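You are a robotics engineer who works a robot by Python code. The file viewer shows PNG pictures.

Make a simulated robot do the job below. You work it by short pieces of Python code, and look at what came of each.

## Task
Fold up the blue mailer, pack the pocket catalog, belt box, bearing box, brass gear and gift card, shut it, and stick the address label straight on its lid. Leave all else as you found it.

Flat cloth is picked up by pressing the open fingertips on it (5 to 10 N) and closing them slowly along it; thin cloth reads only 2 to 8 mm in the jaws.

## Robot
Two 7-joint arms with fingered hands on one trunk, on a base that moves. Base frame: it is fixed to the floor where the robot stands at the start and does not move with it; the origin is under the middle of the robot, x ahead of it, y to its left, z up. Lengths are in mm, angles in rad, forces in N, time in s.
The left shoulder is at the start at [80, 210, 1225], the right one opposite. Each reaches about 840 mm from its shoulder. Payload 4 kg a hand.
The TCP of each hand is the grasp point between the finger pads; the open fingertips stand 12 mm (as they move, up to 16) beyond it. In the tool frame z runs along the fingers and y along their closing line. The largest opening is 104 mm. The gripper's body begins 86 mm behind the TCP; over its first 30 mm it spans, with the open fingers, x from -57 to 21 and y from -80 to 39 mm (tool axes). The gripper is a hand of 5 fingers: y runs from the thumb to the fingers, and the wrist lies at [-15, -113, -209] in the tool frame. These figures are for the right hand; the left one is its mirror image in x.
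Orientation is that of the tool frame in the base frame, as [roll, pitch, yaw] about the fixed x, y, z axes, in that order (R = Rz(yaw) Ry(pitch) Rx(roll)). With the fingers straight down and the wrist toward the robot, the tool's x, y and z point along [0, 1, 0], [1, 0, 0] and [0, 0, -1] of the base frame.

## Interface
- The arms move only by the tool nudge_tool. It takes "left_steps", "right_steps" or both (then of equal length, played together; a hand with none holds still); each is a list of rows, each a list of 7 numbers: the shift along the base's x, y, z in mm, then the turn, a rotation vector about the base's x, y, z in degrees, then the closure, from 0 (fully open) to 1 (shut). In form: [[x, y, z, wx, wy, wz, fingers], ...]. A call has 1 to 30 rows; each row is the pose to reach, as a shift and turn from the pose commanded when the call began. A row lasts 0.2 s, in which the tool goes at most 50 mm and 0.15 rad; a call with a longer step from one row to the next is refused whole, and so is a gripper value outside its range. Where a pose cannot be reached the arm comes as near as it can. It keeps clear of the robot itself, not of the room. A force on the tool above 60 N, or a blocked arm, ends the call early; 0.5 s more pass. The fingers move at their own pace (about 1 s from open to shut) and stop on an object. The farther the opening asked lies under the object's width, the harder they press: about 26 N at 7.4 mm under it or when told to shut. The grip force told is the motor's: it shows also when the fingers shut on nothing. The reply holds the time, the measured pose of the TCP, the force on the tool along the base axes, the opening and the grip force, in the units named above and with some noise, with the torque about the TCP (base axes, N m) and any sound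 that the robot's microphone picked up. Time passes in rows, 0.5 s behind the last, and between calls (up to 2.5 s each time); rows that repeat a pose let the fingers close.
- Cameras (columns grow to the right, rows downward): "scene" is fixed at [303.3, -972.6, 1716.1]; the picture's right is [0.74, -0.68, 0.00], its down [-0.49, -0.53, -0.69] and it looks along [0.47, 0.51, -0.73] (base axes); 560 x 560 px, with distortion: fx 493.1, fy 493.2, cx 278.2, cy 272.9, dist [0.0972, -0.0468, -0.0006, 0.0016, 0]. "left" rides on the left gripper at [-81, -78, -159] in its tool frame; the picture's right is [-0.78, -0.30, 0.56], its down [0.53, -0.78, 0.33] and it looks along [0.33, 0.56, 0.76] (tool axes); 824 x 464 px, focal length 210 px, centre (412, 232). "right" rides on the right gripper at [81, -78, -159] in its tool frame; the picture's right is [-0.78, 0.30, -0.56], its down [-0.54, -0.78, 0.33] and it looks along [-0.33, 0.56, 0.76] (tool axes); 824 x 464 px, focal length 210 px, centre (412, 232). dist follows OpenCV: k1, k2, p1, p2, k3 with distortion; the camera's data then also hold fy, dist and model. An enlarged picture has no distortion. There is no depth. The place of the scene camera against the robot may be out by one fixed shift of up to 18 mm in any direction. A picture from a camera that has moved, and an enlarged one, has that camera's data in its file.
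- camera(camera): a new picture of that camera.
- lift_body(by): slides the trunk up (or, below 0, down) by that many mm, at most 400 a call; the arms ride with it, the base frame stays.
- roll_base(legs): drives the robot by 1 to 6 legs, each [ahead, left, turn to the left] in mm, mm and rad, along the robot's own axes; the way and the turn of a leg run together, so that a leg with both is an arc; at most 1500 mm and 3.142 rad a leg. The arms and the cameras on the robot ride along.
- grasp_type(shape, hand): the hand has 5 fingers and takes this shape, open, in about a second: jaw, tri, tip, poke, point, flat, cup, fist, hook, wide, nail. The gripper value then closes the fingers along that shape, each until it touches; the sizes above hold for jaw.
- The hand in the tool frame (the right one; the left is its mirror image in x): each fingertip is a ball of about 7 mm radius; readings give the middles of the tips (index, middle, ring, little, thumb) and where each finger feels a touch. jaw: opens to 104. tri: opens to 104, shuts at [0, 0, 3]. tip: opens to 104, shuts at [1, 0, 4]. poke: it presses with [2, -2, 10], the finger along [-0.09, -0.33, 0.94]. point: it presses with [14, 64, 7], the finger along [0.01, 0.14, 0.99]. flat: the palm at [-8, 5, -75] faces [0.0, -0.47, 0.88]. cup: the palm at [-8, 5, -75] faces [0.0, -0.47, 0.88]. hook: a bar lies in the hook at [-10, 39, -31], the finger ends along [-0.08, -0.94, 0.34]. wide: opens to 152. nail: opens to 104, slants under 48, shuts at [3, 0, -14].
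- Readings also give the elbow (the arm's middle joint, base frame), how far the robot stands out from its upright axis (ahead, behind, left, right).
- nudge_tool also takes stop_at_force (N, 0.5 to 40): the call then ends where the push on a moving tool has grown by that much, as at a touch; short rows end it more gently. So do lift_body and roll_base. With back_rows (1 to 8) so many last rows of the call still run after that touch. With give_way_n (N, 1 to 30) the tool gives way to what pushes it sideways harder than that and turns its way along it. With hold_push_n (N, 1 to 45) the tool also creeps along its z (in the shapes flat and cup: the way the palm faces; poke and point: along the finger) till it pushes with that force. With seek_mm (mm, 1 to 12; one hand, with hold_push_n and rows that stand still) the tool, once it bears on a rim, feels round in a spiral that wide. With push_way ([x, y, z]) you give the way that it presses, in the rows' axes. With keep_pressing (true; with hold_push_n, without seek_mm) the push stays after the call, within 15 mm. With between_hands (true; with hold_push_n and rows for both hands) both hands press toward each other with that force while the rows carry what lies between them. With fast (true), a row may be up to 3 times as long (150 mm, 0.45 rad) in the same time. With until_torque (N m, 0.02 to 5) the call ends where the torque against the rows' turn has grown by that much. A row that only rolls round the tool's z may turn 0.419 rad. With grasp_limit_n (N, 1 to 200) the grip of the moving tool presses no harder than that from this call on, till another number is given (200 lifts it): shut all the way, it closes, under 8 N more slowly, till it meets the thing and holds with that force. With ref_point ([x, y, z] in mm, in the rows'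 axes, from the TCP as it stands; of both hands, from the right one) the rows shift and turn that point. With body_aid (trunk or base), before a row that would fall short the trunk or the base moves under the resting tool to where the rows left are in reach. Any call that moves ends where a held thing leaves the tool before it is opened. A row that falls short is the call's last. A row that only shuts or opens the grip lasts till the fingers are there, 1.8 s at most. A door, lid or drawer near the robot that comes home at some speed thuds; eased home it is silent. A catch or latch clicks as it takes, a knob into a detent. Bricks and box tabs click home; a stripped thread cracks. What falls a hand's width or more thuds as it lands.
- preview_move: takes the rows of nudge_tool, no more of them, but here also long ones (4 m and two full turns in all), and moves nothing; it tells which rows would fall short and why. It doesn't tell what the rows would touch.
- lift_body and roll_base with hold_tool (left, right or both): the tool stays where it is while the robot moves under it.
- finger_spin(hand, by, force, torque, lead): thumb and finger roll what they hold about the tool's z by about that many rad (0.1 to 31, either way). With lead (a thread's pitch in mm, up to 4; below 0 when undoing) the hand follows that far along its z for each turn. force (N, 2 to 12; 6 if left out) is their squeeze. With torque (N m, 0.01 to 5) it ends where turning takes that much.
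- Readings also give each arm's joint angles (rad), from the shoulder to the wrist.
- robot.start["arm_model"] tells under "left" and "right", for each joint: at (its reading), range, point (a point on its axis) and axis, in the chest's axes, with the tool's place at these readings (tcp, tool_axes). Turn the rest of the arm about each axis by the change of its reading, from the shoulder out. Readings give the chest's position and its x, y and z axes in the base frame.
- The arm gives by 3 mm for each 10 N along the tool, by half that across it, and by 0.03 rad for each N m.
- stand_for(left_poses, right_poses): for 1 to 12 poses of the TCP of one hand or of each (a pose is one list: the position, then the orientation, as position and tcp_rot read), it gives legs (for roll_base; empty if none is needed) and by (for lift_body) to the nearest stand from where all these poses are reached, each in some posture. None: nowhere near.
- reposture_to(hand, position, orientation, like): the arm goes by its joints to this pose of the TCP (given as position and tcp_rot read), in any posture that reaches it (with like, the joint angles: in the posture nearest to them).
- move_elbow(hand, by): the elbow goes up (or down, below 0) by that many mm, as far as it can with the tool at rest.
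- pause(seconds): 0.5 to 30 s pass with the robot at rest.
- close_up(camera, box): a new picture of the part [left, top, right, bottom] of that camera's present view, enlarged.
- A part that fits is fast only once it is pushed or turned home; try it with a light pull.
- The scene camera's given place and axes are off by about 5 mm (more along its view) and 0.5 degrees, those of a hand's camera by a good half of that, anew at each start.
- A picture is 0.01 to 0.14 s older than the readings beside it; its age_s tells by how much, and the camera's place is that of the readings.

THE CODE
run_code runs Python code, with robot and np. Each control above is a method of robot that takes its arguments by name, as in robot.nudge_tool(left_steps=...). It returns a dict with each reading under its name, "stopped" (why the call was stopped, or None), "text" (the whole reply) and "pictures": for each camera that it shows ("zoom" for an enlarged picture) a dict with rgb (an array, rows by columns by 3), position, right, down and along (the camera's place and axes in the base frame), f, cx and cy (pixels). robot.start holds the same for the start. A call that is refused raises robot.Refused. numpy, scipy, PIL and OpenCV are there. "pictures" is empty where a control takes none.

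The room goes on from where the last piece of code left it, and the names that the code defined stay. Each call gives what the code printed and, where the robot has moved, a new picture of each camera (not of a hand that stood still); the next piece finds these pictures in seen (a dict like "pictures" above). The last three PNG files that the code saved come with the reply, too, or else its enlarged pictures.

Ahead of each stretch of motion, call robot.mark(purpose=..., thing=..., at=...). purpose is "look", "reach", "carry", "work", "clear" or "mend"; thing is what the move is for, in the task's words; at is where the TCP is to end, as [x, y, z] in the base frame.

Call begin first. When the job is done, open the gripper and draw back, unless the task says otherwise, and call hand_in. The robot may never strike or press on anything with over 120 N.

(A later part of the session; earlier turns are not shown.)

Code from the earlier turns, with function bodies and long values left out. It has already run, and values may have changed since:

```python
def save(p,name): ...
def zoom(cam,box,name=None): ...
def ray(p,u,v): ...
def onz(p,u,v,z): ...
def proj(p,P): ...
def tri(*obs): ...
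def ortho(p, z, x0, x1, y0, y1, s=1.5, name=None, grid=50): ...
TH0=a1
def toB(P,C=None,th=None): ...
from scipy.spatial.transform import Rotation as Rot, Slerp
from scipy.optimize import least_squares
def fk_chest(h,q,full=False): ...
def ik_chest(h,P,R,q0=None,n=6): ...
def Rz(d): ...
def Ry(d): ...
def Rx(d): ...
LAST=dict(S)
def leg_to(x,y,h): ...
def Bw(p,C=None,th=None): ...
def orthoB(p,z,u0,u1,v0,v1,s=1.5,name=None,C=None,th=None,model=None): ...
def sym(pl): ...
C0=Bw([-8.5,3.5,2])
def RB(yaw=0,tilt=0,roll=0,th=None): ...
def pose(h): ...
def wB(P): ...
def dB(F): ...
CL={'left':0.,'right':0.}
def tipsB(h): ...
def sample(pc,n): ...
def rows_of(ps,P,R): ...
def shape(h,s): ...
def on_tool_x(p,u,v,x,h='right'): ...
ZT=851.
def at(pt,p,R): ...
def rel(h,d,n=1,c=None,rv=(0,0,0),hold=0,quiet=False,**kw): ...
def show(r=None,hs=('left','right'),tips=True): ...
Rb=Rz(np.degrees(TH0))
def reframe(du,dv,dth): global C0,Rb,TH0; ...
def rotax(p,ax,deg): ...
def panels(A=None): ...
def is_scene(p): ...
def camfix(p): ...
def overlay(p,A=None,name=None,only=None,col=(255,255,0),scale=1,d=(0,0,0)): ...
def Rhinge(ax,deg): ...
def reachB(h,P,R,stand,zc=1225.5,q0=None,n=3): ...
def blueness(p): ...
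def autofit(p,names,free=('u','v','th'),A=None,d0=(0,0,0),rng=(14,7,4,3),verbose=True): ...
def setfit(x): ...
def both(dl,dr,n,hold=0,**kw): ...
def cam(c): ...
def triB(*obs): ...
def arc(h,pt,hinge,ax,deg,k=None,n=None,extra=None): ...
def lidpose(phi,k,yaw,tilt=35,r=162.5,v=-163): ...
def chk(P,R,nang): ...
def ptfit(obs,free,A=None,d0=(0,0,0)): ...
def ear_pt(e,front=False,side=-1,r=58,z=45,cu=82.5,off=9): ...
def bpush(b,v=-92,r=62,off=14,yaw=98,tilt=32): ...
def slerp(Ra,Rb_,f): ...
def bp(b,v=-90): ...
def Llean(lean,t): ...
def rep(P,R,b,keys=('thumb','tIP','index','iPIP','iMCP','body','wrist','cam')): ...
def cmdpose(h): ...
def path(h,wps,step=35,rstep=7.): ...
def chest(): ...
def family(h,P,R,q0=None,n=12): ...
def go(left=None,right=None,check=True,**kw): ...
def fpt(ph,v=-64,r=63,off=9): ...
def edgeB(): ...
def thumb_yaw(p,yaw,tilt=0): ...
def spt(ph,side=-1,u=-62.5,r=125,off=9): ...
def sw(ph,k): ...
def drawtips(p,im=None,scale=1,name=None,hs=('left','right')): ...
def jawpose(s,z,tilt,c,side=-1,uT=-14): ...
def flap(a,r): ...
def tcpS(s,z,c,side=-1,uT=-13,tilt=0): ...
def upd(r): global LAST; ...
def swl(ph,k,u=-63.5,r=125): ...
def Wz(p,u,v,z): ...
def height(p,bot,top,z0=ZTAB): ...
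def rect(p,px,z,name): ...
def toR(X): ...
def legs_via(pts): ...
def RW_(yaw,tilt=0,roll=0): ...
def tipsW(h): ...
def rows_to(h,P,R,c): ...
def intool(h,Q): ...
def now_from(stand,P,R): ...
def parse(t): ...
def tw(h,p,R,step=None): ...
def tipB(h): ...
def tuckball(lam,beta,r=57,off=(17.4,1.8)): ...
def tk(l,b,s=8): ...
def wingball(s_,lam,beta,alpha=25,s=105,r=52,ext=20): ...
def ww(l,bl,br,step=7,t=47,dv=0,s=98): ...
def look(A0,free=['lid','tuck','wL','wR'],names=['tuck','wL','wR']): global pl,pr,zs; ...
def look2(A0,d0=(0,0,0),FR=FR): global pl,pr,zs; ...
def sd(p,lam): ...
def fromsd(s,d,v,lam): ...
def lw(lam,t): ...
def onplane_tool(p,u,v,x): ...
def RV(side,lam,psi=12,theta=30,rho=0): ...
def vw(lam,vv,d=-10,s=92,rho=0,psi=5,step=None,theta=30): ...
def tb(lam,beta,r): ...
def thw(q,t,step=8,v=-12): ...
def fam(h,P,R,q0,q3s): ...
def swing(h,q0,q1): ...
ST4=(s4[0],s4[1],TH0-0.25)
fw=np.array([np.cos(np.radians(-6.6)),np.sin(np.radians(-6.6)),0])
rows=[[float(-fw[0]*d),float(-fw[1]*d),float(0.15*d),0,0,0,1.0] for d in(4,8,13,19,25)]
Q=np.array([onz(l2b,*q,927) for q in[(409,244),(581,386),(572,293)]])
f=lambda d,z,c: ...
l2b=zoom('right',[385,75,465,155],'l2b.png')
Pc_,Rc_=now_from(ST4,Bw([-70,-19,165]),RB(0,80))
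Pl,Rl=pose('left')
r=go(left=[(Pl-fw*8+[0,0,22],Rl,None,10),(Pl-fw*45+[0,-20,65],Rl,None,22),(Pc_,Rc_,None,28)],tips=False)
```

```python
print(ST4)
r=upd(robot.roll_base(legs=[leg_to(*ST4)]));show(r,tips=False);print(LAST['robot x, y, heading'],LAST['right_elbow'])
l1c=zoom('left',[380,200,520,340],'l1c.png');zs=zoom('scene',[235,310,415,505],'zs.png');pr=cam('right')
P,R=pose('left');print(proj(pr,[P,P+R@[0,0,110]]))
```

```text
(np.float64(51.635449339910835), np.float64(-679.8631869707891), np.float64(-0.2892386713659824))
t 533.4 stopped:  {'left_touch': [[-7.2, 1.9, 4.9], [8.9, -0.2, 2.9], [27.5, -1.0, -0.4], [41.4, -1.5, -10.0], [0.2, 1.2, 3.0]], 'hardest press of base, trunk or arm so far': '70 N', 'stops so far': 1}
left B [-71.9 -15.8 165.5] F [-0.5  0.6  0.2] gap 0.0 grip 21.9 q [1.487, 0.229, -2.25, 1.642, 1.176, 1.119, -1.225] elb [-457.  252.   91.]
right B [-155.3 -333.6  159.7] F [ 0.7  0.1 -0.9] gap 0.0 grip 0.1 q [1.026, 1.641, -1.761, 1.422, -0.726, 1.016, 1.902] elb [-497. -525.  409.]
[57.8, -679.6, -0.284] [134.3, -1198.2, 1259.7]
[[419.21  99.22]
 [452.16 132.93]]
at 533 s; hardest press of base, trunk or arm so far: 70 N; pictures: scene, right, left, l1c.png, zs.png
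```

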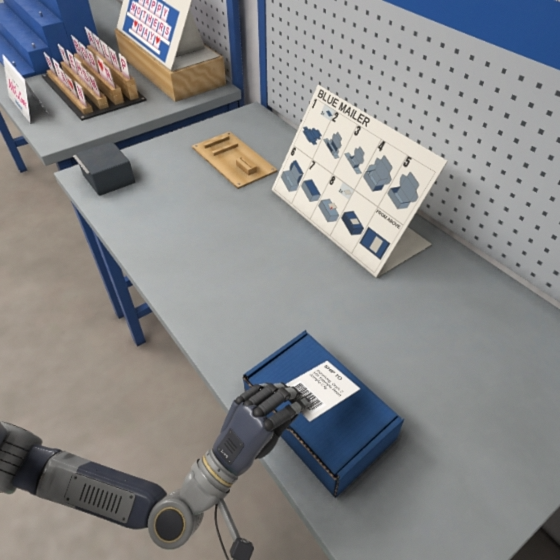

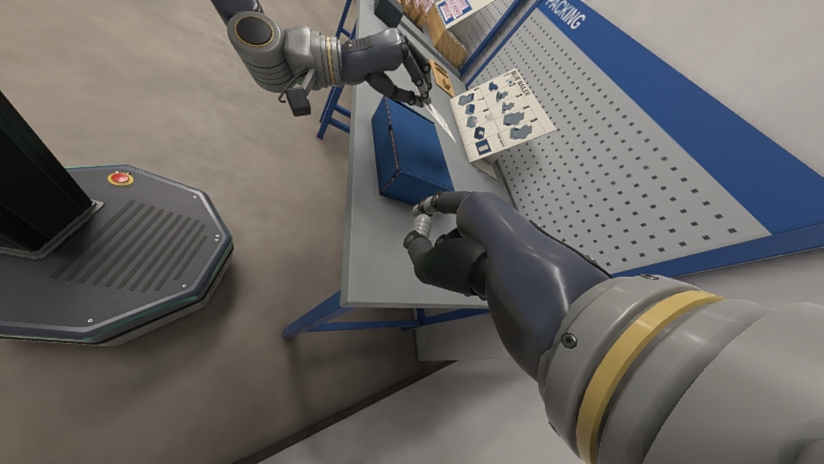

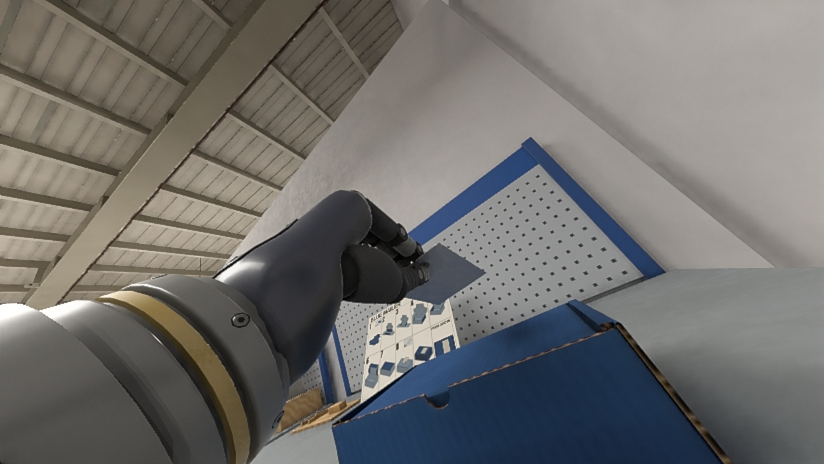

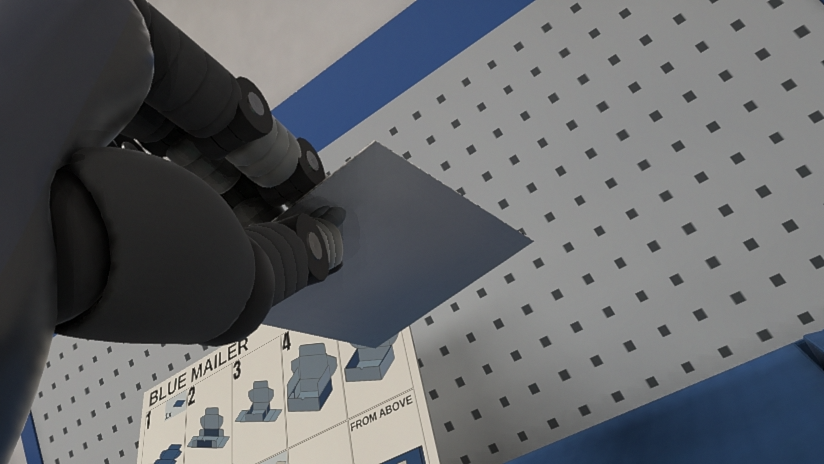

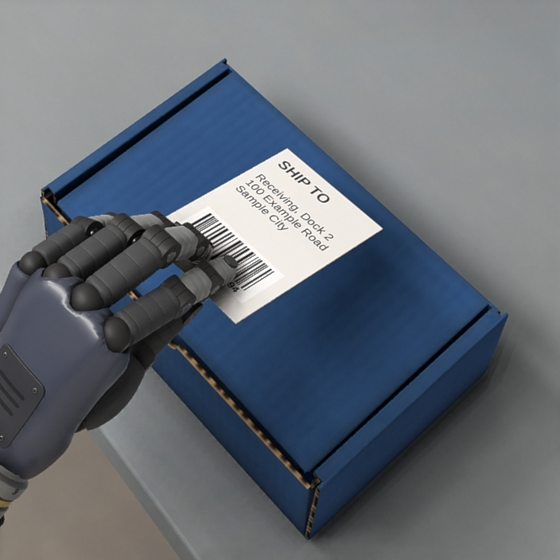

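```python
za=zoom('scene',[275,350,370,430],'za.png');zr5=zoom('right',[400,75,480,155],'zr5.png')
zc1=zoom('scene',[235,320,325,410],'zc1.png');zc2=zoom('scene',[320,405,410,500])
```

```text
at 533 s; hardest press of base, trunk or arm so far: 70 N; pictures: za.png, zr5.png, zc1.png
```

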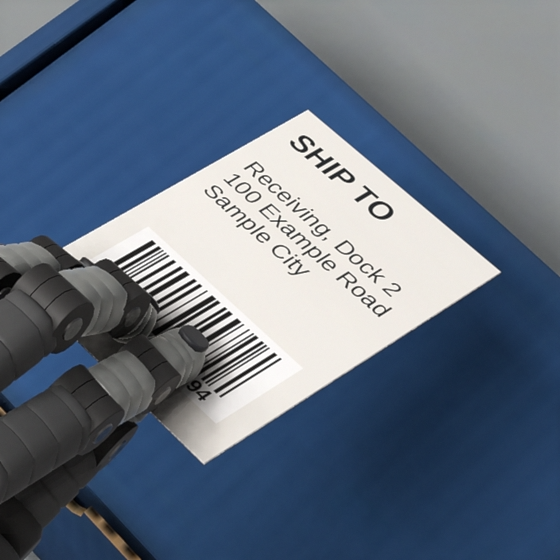

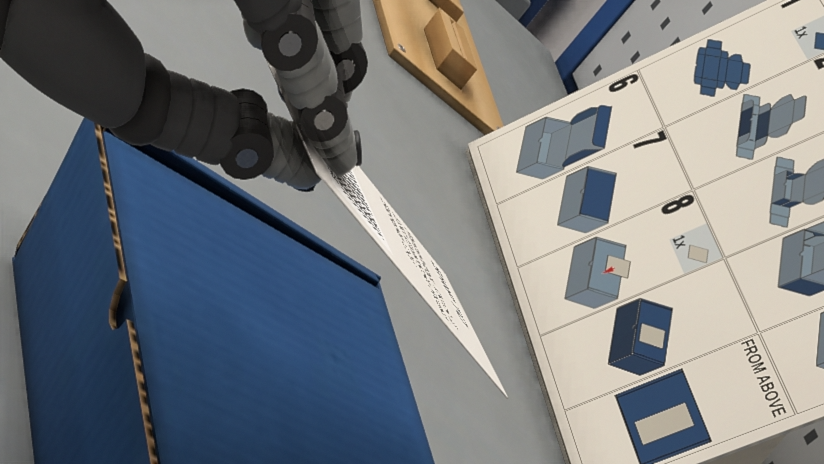

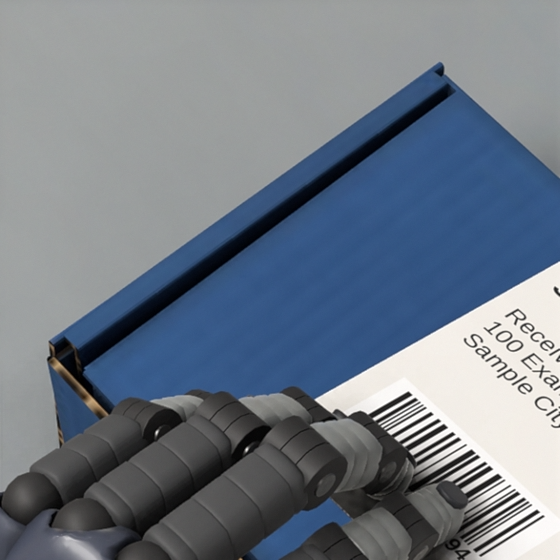

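```python
save(zc2,'zc2.png')
obsL={'FL':[(camfix(za),307,110),(l1c,377,347),(zr5,447,276)],'FR':[(camfix(za),502,272),(l1c,533,241),(zr5,507,398)],'NR':[(camfix(za),204,463),(l1c,376,141)]}
Xs={}
for k,o in obsL.items():
    X,e=tri(*o);Xs[k]=X;print(k,wB(X).round(1),intool('left',X).round(1),e)
print(np.linalg.norm(Xs['FL']-Xs['FR']),np.linalg.norm(Xs['NR']-Xs['FR']))
def fitlabel(obsL,Wd=76.,Ln=114.,x0=None):
    cs={'FL':[Ln/2,Wd/2,0],'FR':[Ln/2,-Wd/2,0],'NR':[-Ln/2,-Wd/2,0],'NL':[-Ln/2,Wd/2,0]}
    def f(x):
        Rl=Rb@Rot.from_euler('xyz',x[3:],degrees=True).as_matrix();c=Bw(x[:3]);o=[]
        for k,ob in obsL.items():
            X=c+Rl@cs[k]
            for p,u,v in ob: oo,d=ray(p,u,v);o+=list(np.cross(X-oo,d))
        return np.array(o)
    s=least_squares(f,[-25,-15,155,0,10,0] if x0 is None else x0);print('label centre/rpy',s.x.round(1),'err',np.linalg.norm(s.fun.reshape(-1,3),axis=1).round(1));return s.x
xl=fitlabel(obsL)
print('box top corners',[wB(onz(camfix(p),*q,ZT+z)).round(1) for p,q,z in[(zc1,(441,63),82.5),(zc1,(49,342),82.5)]])
```

```text
FL [ 32.2  21.3 139.7] [ 36.5  -7.2 107.2] [2.2, 2.1, 3.1]
FR [ 31.  -54.5 147.4] [-39.3   0.2 104.2] [0.9, 1.8, 2.2]
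NR [-81.1 -51.6 172. ] [-35.8   4.8 -10.4] [0.4, 0.4]
76.2232199584167 114.82193731587171
label centre/rpy [-24.5 -15.2 155.9  -5.8  12.3  -1.8] err [1.8 2.4 3.1 0.8 1.8 2.2 0.7 0.7]
box top corners [array([ 77.9, 124.3,  82.5]), array([-79. , 124.1,  82.5])]
at 533 s; hardest press of base, trunk or arm so far: 70 N; pictures: zc2.png
```

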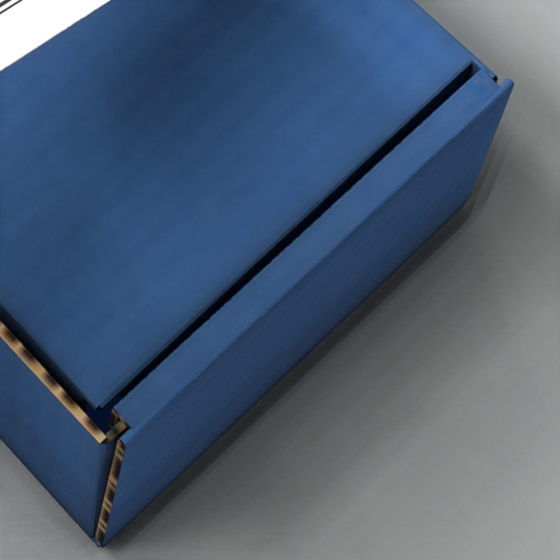

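```python
print('right corners',[wB(onz(camfix(zc2),*q,ZT+82.5)).round(1) for q in[(513,80),(128,432)]],'lid corner',[wB(onz(camfix(zc2),103,408,ZT+z)).round(1) for z in(74,77)])
P,R=pose('left');Rl_=Rb@Rot.from_euler('xyz',xl[3:],degrees=True).as_matrix()
RTL=R.T@Rl_;FE=R.T@(Bw(xl[:3])+Rl_@[57,0,0]-P);print('far edge in tool',FE.round(1))
def lp(u,v,z,p,yaw=0,roll=0):
    Rt=Rb@Rot.from_euler('xyz',[roll,p,yaw],degrees=True).as_matrix()@RTL.T;return at(FE,[u,v,z],Rt),Rt
RK=RB(70,8)
w=lp(57,-19,87,21);print(wB(w[0]))
WL=[(w[0]+[0,0,18],w[1],None,20),(w[0],w[1],None,9)]
WR=[tw('right',[-20,-130,165],RK),tw('right',[50,-25,130],RK),tw('right',[50,-19,112],RK,15)]
r=go(left=WL,right=WR,tips=False)
za=zoom('scene',[275,350,390,465],'za.png');zr5=zoom('right',[260,120,520,380],'zr5.png');l1c=zoom('left',[380,200,560,380],'l1c.png')
```

```text
right corners [array([  78.4, -119.6,   82.5]), array([ -75.7, -118.7,   82.5])] lid corner [array([ -73.3, -108.1,   74. ]), array([ -74.3, -108.8,   77. ])]
far edge in tool [ -1.6  -3.4 105.3]
[-41.69 -21.   123.87]
t 536.1 stopped:  {'left_touch': [[-5.9, 1.7, 4.2], [10.2, -0.1, 3.5], [26.7, -0.2, -0.5], [41.6, -1.6, -9.3], [0.1, 0.8, 3.0]], 'hardest press of base, trunk or arm so far': '70 N', 'stops so far': 1}
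left B [-39.5 -22.  123.7] F [-0.1  0.6  0.3] gap 0.0 grip 22.3 q [1.41, 0.175, -2.08, 1.576, 1.257, 0.953, -1.328] elb [-458.  234.   90.]
right B [ 40.9 -83.6 101.2] F [-0.8 -0.6 -0.6] gap 0.0 grip 0.1 q [-0.066, 1.447, -1.73, 0.396, -0.712, 1.051, 1.864] elb [-279. -305.  348.]
at 536 s; hardest press of base, trunk or arm so far: 70 N; pictures: scene, right, left, za.png, zr5.png, l1c.png
```

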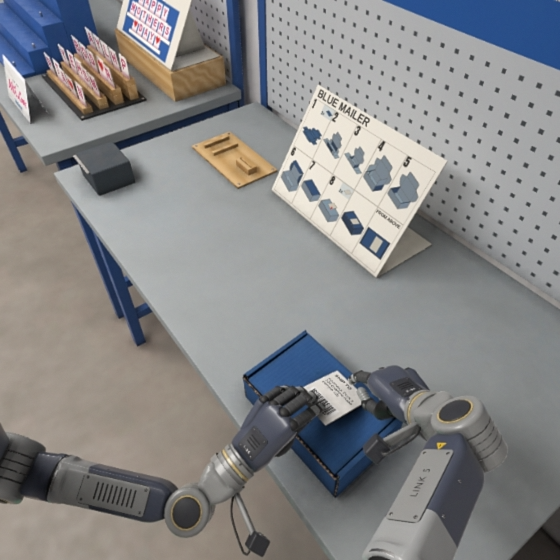

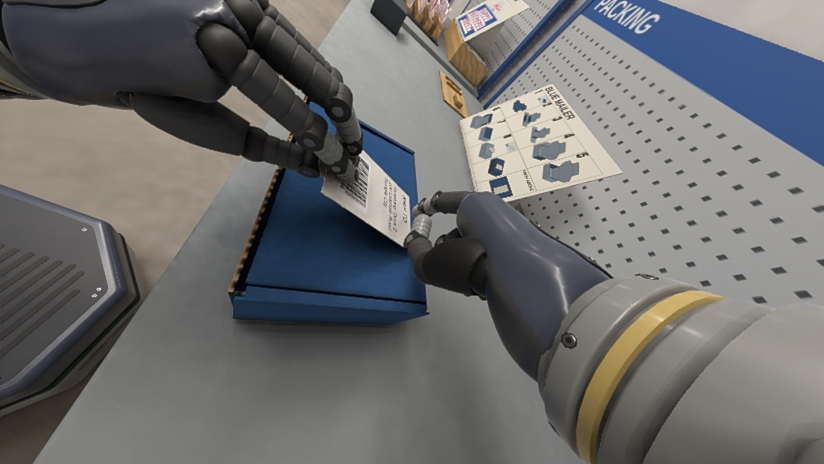

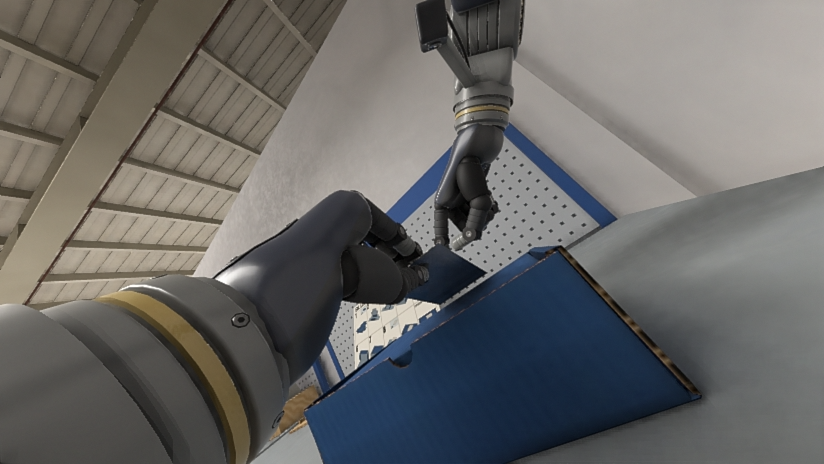

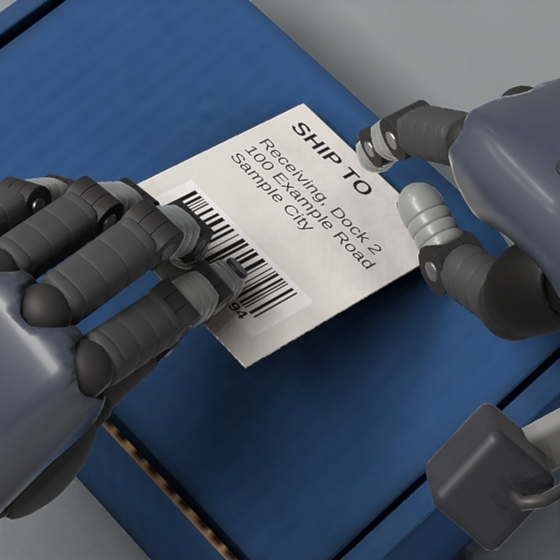

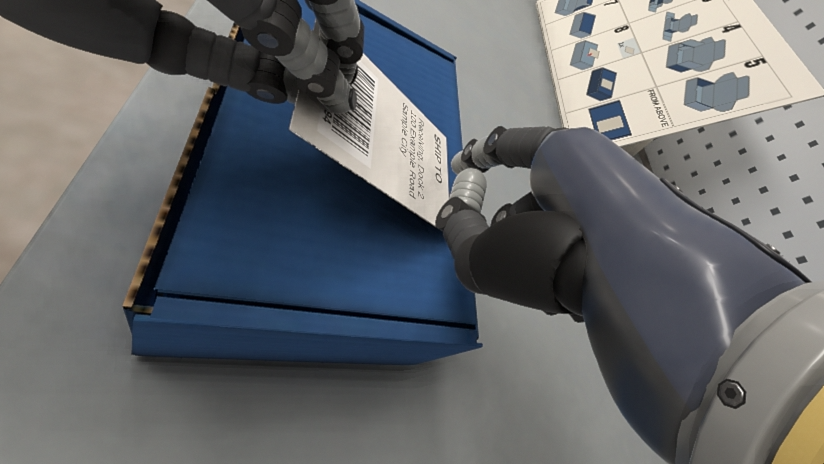

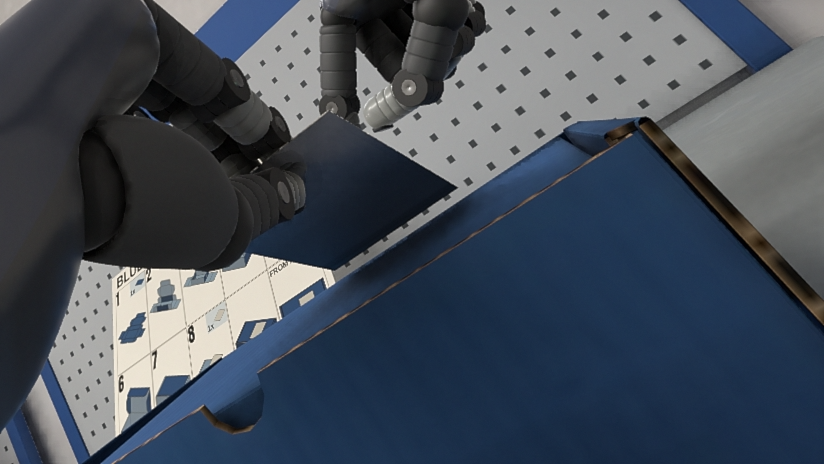

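```python
obsL={'FL':[(camfix(za),302,103),(l1c,331,269)],'FR':[(l1c,457,187)],'NR':[(camfix(za),246,367),(zr5,290,129),(l1c,329,112)]}
x2=fitlabel(obsL,x0=[5,-19,107,0,21,0])
Rl_=Rot.from_euler('xyz',x2[3:],degrees=True).as_matrix();print('far edge',(x2[:3]+Rl_@[57,0,0]).round(1))
# heading from the long right edge as the scene camera sees it, assuming the fitted pitch
def plane_pt(p,u,v):
    o,d=ray(p,u,v);n=Rb@Rl_[:,2];c=Bw(x2[:3]);return wB(o+d*((c-o)@n)/(d@n))
a,b=plane_pt(camfix(za),246,367),plane_pt(camfix(za),418,267);print('edge heading',np.degrees(np.arctan2(b[1]-a[1],b[0]-a[0])).round(1),a.round(1))
a,b=plane_pt(camfix(za),142,182),plane_pt(camfix(za),302,103);print('edge heading',np.degrees(np.arctan2(b[1]-a[1],b[0]-a[0])).round(1),b.round(1))
a,b=plane_pt(zr5,290,129),plane_pt(zr5,437,227);print('edge heading',np.degrees(np.arctan2(b[1]-a[1],b[0]-a[0])).round(1))
a,b=wB(onz(zr5,156,291,ZT+76)),wB(onz(zr5,476,325,ZT+80.5));print('lid edge by right cam',np.degrees(np.arctan2(b[1]-a[1],b[0]-a[0])).round(1),a.round(1),b.round(1))
print(tipB('right'))
```

```text
label centre/rpy [  3.3 -19.6 108.    0.7  22.7  -1.1] err [0.6 0.2 1.  1.2 3.  1.9]
far edge [ 55.8 -20.6  86. ]
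edge heading -0.6 [-50.5 -57.9 129.7]
edge heading 0.1 [56.5 17.9 86.5]
edge heading -0.7
lid edge by right cam -0.7 [ -75.  -102.9   76. ] [  75.  -104.7   80.5]
[ 48.57 -20.67 108.88]
at 536 s; hardest press of base, trunk or arm so far: 70 N; pictures: none, as the robot has not moved
```

```python
w=lp(58,-15.5,80.3,21,yaw=0.5)
robot.mark(purpose='carry',thing='address label',at=[float(x) for x in w[0]])
r=go(left=[(w[0]+[0,0,4],w[1],None,4),(w[0],w[1],None,3)],right=[tw('right',[50,-16,99],RK,5)],tips=False)
robot.mark(purpose='work',thing='address label',at=[float(x) for x in tw('right',[50,-16,90],RK)[0]])
r=rel('right',[0,0,-13],n=5,stop_at_force=2.0)
za=zoom('scene',[275,350,390,465],'za.png');zr5=zoom('right',[260,120,520,380],'zr5.png');l1c=zoom('left',[380,200,560,380],'l1c.png')
```

```text
t 537.2 stopped:  {'left_touch': [[-6.2, 1.6, 3.4], [9.8, -0.8, 3.1], [26.2, -0.8, -0.1], [42.2, -2.4, -8.3], [-0.1, 1.0, 2.3]], 'hardest press of base, trunk or arm so far': '70 N', 'stops so far': 1}
left B [-42.2 -16.9 117.6] F [ 0.2 -0.7  0.1] gap 0.0 grip 22.0 q [1.412, 0.19, -2.101, 1.562, 1.264, 0.986, -1.314] elb [-458.  243.   86.]
right B [ 41.9 -80.   88.4] F [-0.5  0.1  0. ] gap 0.0 grip 0.1 q [-0.082, 1.426, -1.731, 0.382, -0.717, 1.026, 1.855] elb [-276. -302.  342.]
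t 538.9 stopped: stopped in row 5 (right hand): the force on the tool changed by as much as was asked; the commanded pose now l {'left_touch': [[-6.2, 2.0, 3.9], [10.8, -0.3, 4.2], [26.8, -1.5, 0.1], [42.6, -2.0, -8.8], [0.9, 0.5, 3.3]], 'right_touch': [[15.6, 61.4, 4.9], None, None, None, None], 'hardest press of base, trunk or arm so far': '70 N', 'stops so far': 1}
right B [ 43.  -81.7  77.3] F [-0.2 -1.   1.4] gap 0.0 grip 0.1 q [-0.098, 1.403, -1.723, 0.346, -0.712, 1.03, 1.827] elb [-279. -296.  336.]
   tips [[51.7, -18.7, 86.5], [46.9, -99.0, 133.1], [59.8, -107.6, 137.7], [70.4, -112.9, 142.0], [36.0, -50.3, 108.8]]
at 539 s; hardest press of base, trunk or arm so far: 70 N; pictures: scene, right, left, za.png, zr5.png, l1c.png
```

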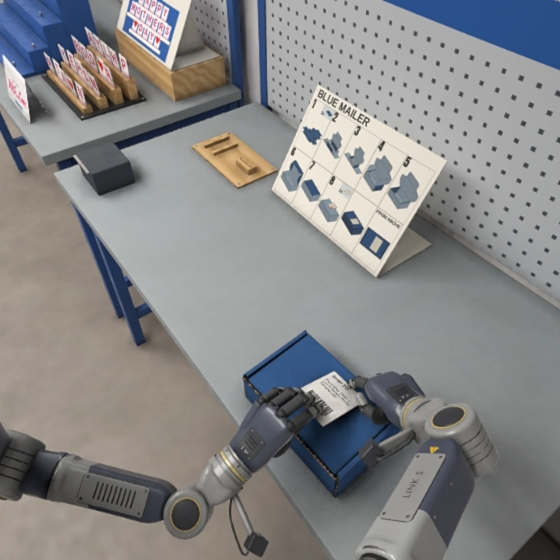

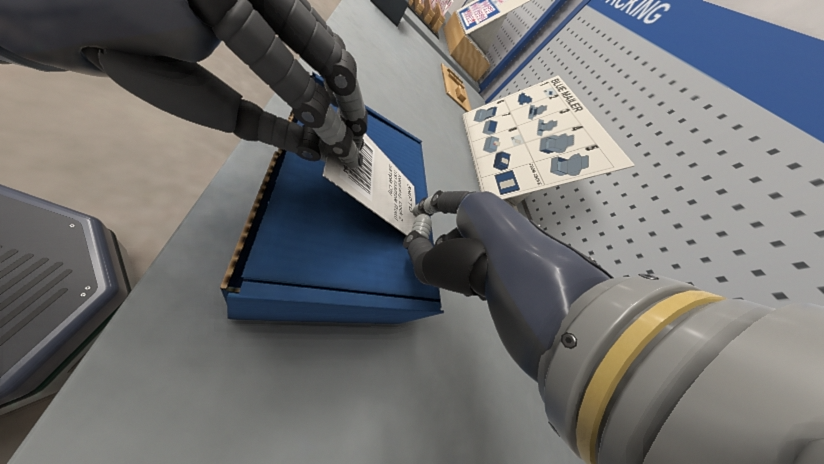

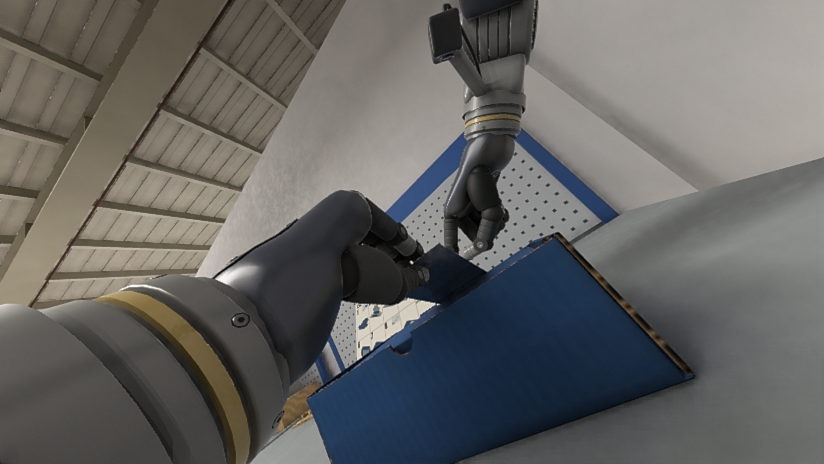

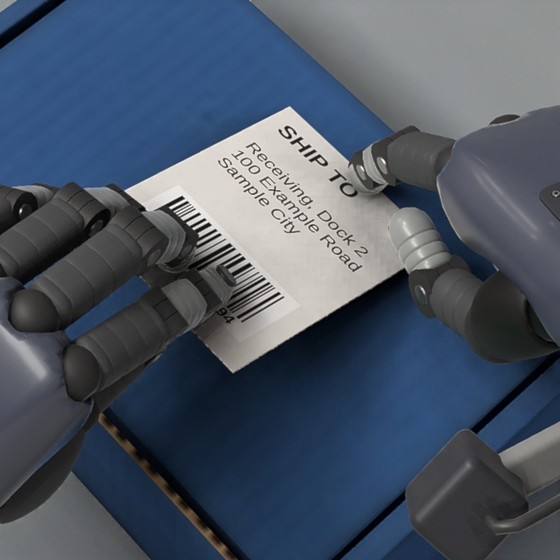

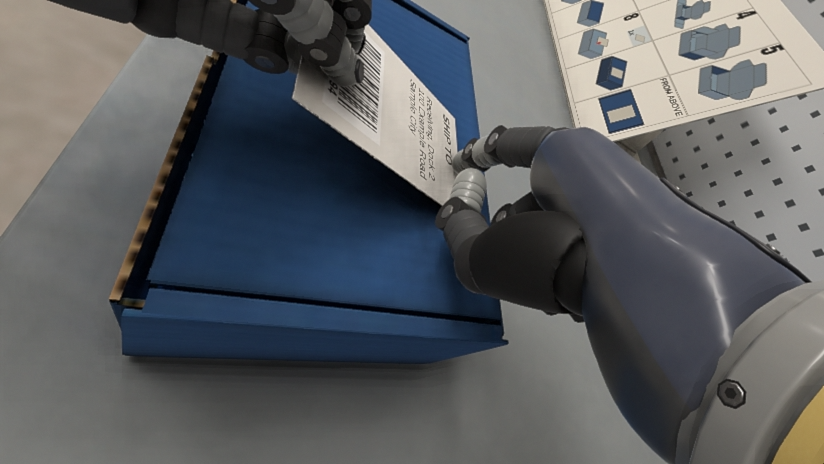

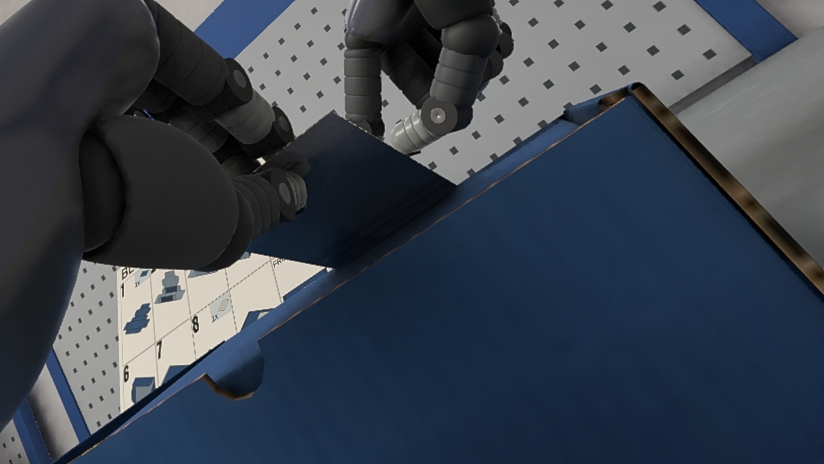

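```python
def rowB(d,c): return [*map(float,Rb@np.array(d,float)),0,0,0,c]
L=[rowB([0,0,0],1.0),rowB([0.5,0,2.5],0.9),rowB([1,0,5],0.82),rowB([-4,0,5],0.82),rowB([-11,0,5],0.82),rowB([-18,0,5],0.82),rowB([-26,0,6],0.82),rowB([-38,0,9],0.8),rowB([-60,8,20],0.75),rowB([-85,25,40],0.7)]
Rr=[rowB([0,0,-z],0.0) for z in(1.2,1.5,1.5,1.7,2,2.5,3,3.6,4,4)]
robot.mark(purpose='clear',thing='address label',at=[float(x) for x in pose('left')[0]+Rb@[-85,25,40]])
r=upd(robot.nudge_tool(left_steps=L,right_steps=Rr));CL['left']=0.7;show(r)
za=zoom('scene',[260,340,390,470],'za.png');zr5=zoom('right',[260,120,520,380],'zr5.png');l1c=zoom('left',[330,230,630,420],'l1c.png')
```

```text
t 541.4 stopped:  {'right_touch': [[13.8, 62.1, 4.7], None, None, None, None], 'hardest press of base, trunk or arm so far': '70 N', 'stops so far': 1}
left B [-126.3    6.4  156.6] F [-0.3  0.4 -0.9] gap 30.2 grip 0.1 q [1.395, 0.494, -2.494, 1.885, 1.515, 1.395, -1.522] elb [-416.  319.  128.]
   tips [[-116.1, -1.2, 175.5], [-115.2, 15.4, 177.8], [-119.0, 32.0, 181.1], [-129.9, 46.6, 187.9], [-131.0, 7.8, 133.4]]
right B [ 42.7 -82.7  76.1] F [-0.9 -0.7  4. ] gap 0.0 grip 0.0 q [-0.099, 1.396, -1.717, 0.339, -0.709, 1.028, 1.815] elb [-279. -297.  334.]
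   tips [[50.7, -19.9, 85.0], [46.5, -100.4, 131.8], [59.4, -109.1, 136.3], [70.0, -114.3, 140.6], [35.7, -51.5, 107.8]]
at 541 s; hardest press of base, trunk or arm so far: 70 N; pictures: scene, left, za.png, zr5.png, l1c.png
```

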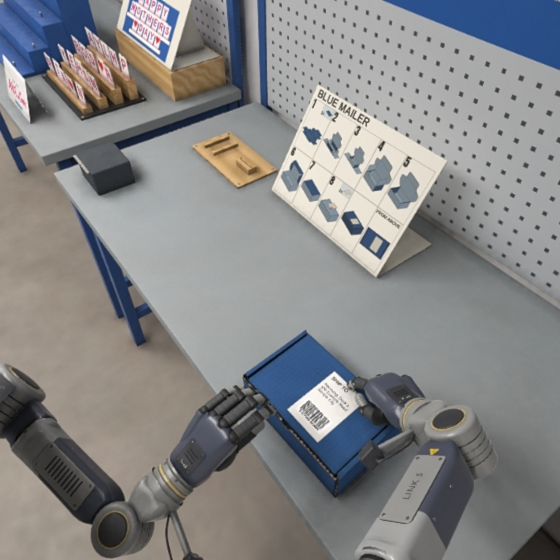

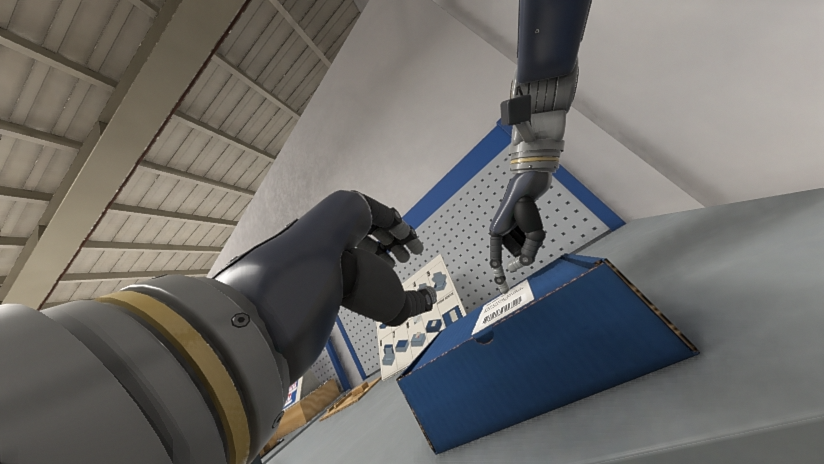

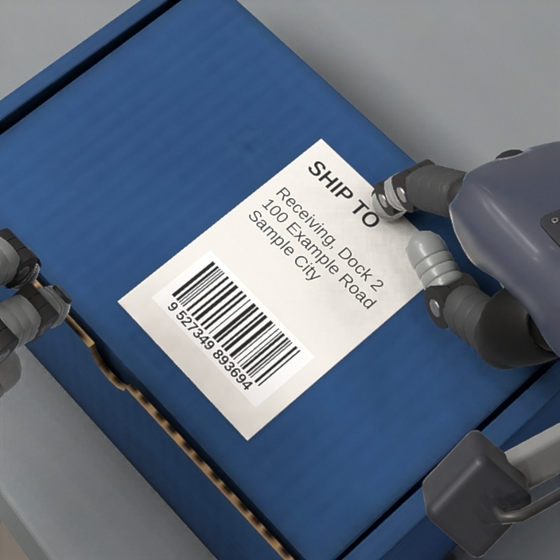

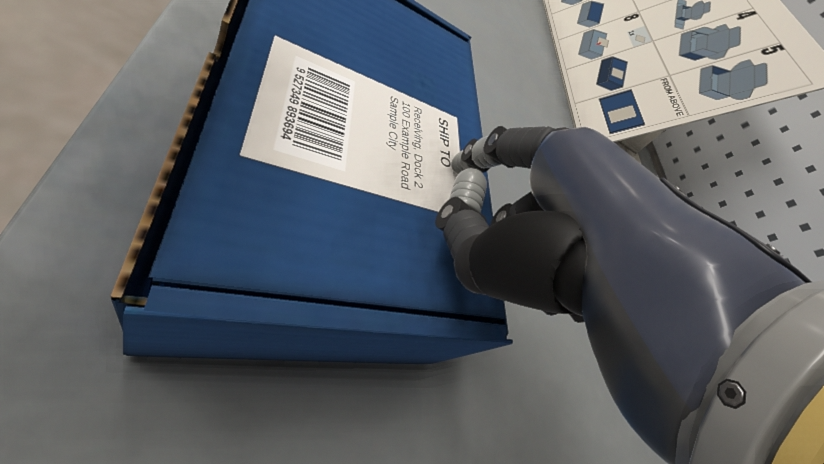

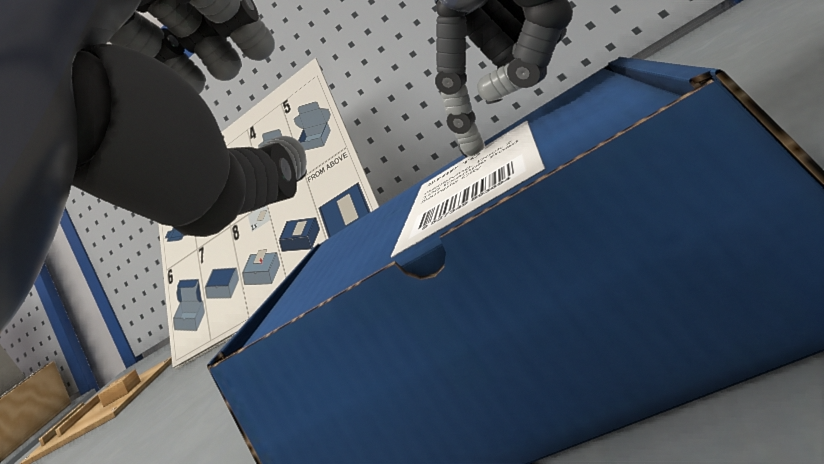

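```python
import inspect
print(C0,TH0,tipB('right'))
```

```text
[ 651.57 -693.41  853.  ] -0.0392386713659824 [ 50.75 -19.9   85.03]
at 541 s; hardest press of base, trunk or arm so far: 70 N; pictures: none, as the robot has not moved
```

```python
ps=cam('scene');save(ps,'s.png')
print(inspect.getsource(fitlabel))
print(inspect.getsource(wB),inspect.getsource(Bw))
pr=cam('right');save(pr,'r.png')
pl=cam('left');save(pl,'l.png')
print({k:v for k,v in za.items() if k!='rgb'})
```

```text
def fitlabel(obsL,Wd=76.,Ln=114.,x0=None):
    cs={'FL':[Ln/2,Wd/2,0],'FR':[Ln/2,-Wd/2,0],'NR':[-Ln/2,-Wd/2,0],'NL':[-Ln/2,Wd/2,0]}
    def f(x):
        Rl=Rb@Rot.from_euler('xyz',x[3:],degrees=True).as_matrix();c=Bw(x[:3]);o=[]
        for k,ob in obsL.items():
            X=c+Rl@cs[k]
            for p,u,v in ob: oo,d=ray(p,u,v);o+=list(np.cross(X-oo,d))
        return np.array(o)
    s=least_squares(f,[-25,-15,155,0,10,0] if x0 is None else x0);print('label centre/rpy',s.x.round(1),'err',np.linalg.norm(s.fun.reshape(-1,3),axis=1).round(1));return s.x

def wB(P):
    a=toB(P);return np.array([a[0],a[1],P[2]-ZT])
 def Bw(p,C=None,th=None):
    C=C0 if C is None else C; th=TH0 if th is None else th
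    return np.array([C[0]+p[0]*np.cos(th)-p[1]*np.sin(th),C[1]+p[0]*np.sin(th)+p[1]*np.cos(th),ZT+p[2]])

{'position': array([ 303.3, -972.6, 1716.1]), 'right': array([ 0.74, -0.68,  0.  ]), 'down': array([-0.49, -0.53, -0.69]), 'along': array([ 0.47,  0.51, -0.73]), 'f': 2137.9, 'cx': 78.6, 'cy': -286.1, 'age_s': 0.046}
at 541 s; hardest press of base, trunk or arm so far: 70 N; pictures: s.png, r.png, l.png
```

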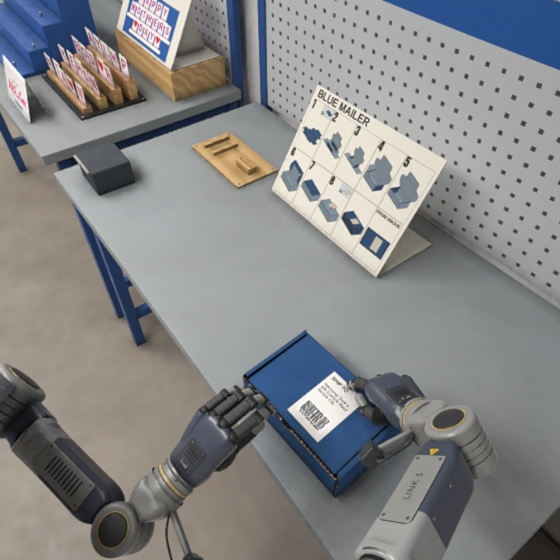

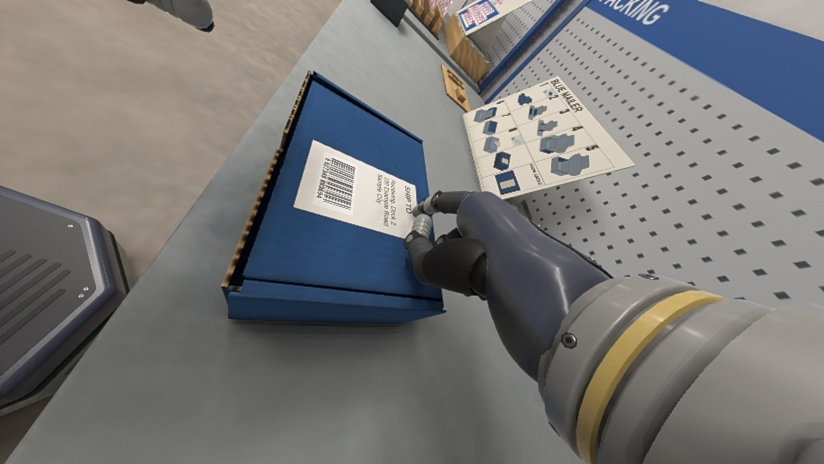

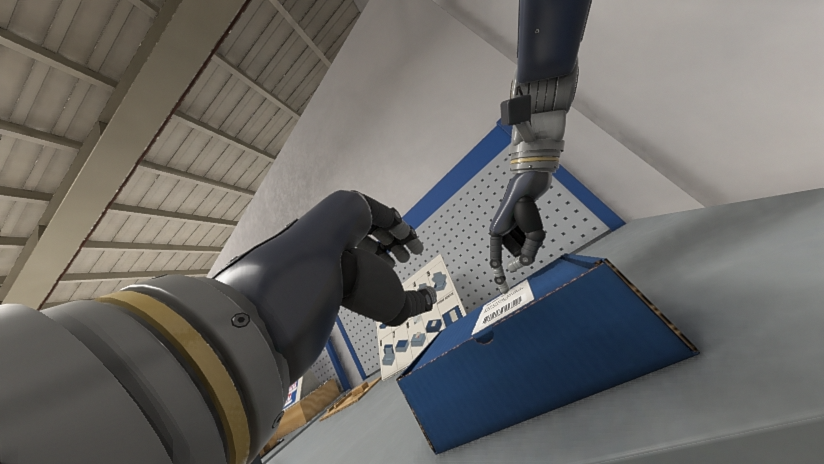

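```python
z1=zoom('scene',[235,325,415,505],'z1.png')
z2=zoom('right',[200,50,470,340],'z2.png')
z3=zoom('scene',[300,170,420,290],'z3.png')
```

```text
at 541 s; hardest press of base, trunk or arm so far: 70 N; pictures: z1.png, z2.png, z3.png
```

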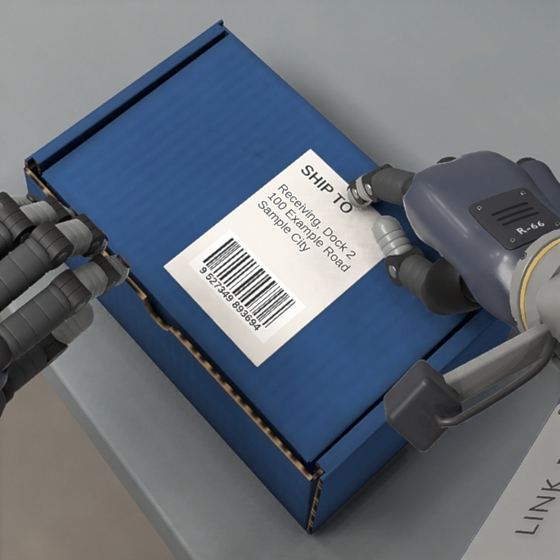

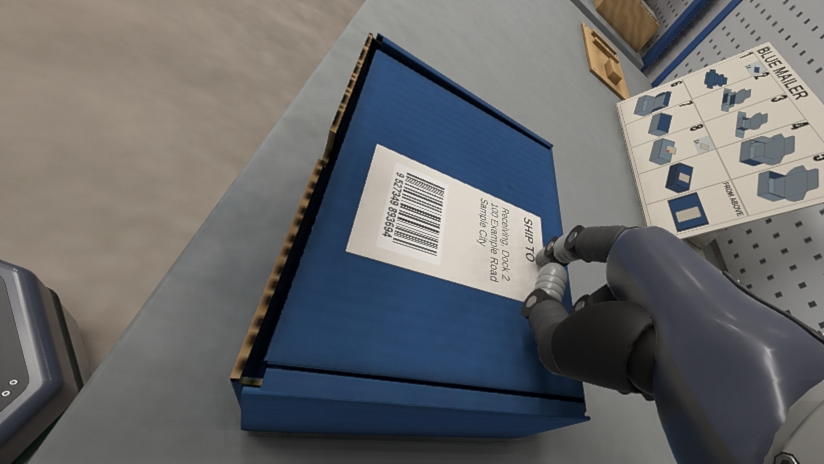

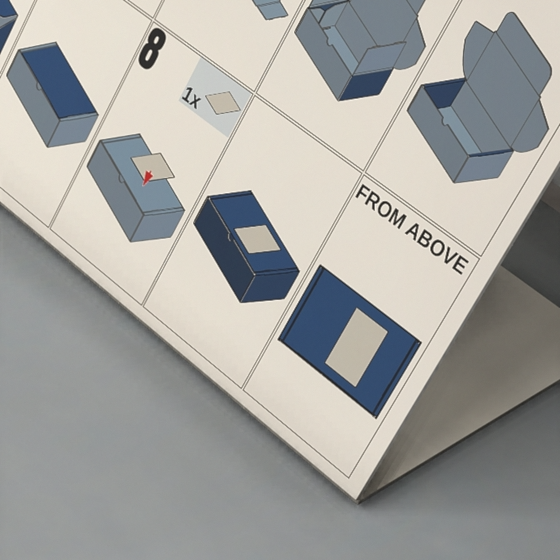

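```python
def zl(u): return 78+ u*(4/150.)
def onlid(p,u,v):
    z=78
    for i in range(3):
        X=wB(onz(camfix(p),u,v,ZT+z)); z=zl(X[0])
    return X
def ang(a,b): d=b-a; return np.degrees(np.arctan2(d[1],d[0]))
S={k:onlid(z1,*v) for k,v in dict(NL=(163,266),NR=(257,367),FL=(309,149),lNL=(41,172),lFL=(226,34),lNR=(313,462),lR2=(385,400)).items()}
for k,v in S.items(): print(k,v.round(1))
print('label long',ang(S['NL'],S['FL']),'short',ang(S['NR'],S['NL'])-90,'lid L',ang(S['lNL'],S['lFL']),'lid R',ang(S['lNR'],S['lR2']),'front',ang(S['lNR'],S['lNL'])-90)
S2={k:onlid(z2,*v) for k,v in dict(NL=(378,144),NR=(346,251),FL=(540,217),R2=(522,301),lNL=(376,50),lFL=(552,151),lNR=(266,361),lFR=(584,400)).items()}
for k,v in S2.items(): print(k,v.round(1))
print('label L',ang(S2['NL'],S2['FL']),'R',ang(S2['NR'],S2['R2']),'short',ang(S2['NR'],S2['NL'])-90,'lid L',ang(S2['lNL'],S2['lFL']),'lid R',ang(S2['lNR'],S2['lFR']),'front',ang(S2['lNR'],S2['lNL'])-90)
print(tipsB('right').round(1) if hasattr(tipsB('right'),'round') else tipsB('right'))
```

```text
NL [-59.7  22.9  76.4]
NR [-60.3 -54.   76.4]
FL [54.6 22.6 79.5]
lNL [-74.4 114.8  76. ]
lFL [ 73.8 115.6  80. ]
lNR [ -73.2 -109.2   76. ]
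lR2 [ -22.  -110.9   77.4]
label long -0.1329266788747264 short -0.42104706974021155 lid L 0.3282275227394543 lid R -1.982718895740569 front 0.2928620396929915
NL [-57.2  26.9  76.5]
NR [-58.8 -49.7  76.4]
FL [56.8 25.9 79.5]
R2 [ 36.2 -51.   79. ]
lNL [-72.3 115.1  76.1]
lFL [ 79.1 117.3  80.1]
lNR [ -73.6 -103.1   76. ]
lFR [  75.8 -106.1   80. ]
label L -0.49202581136768525 R -0.7647382866672204 short -1.2078044637807324 lid L 0.8345964854834792 lid R -1.1368885344569883 front -0.33836492822210573
[[  50.7  -19.9   85. ]
 [  46.5 -100.4  131.8]
 [  59.4 -109.1  136.3]
 [  70.  -114.3  140.6]
 [  35.7  -51.5  107.8]]
at 541 s; hardest press of base, trunk or arm so far: 70 N; pictures: none, as the robot has not moved
```

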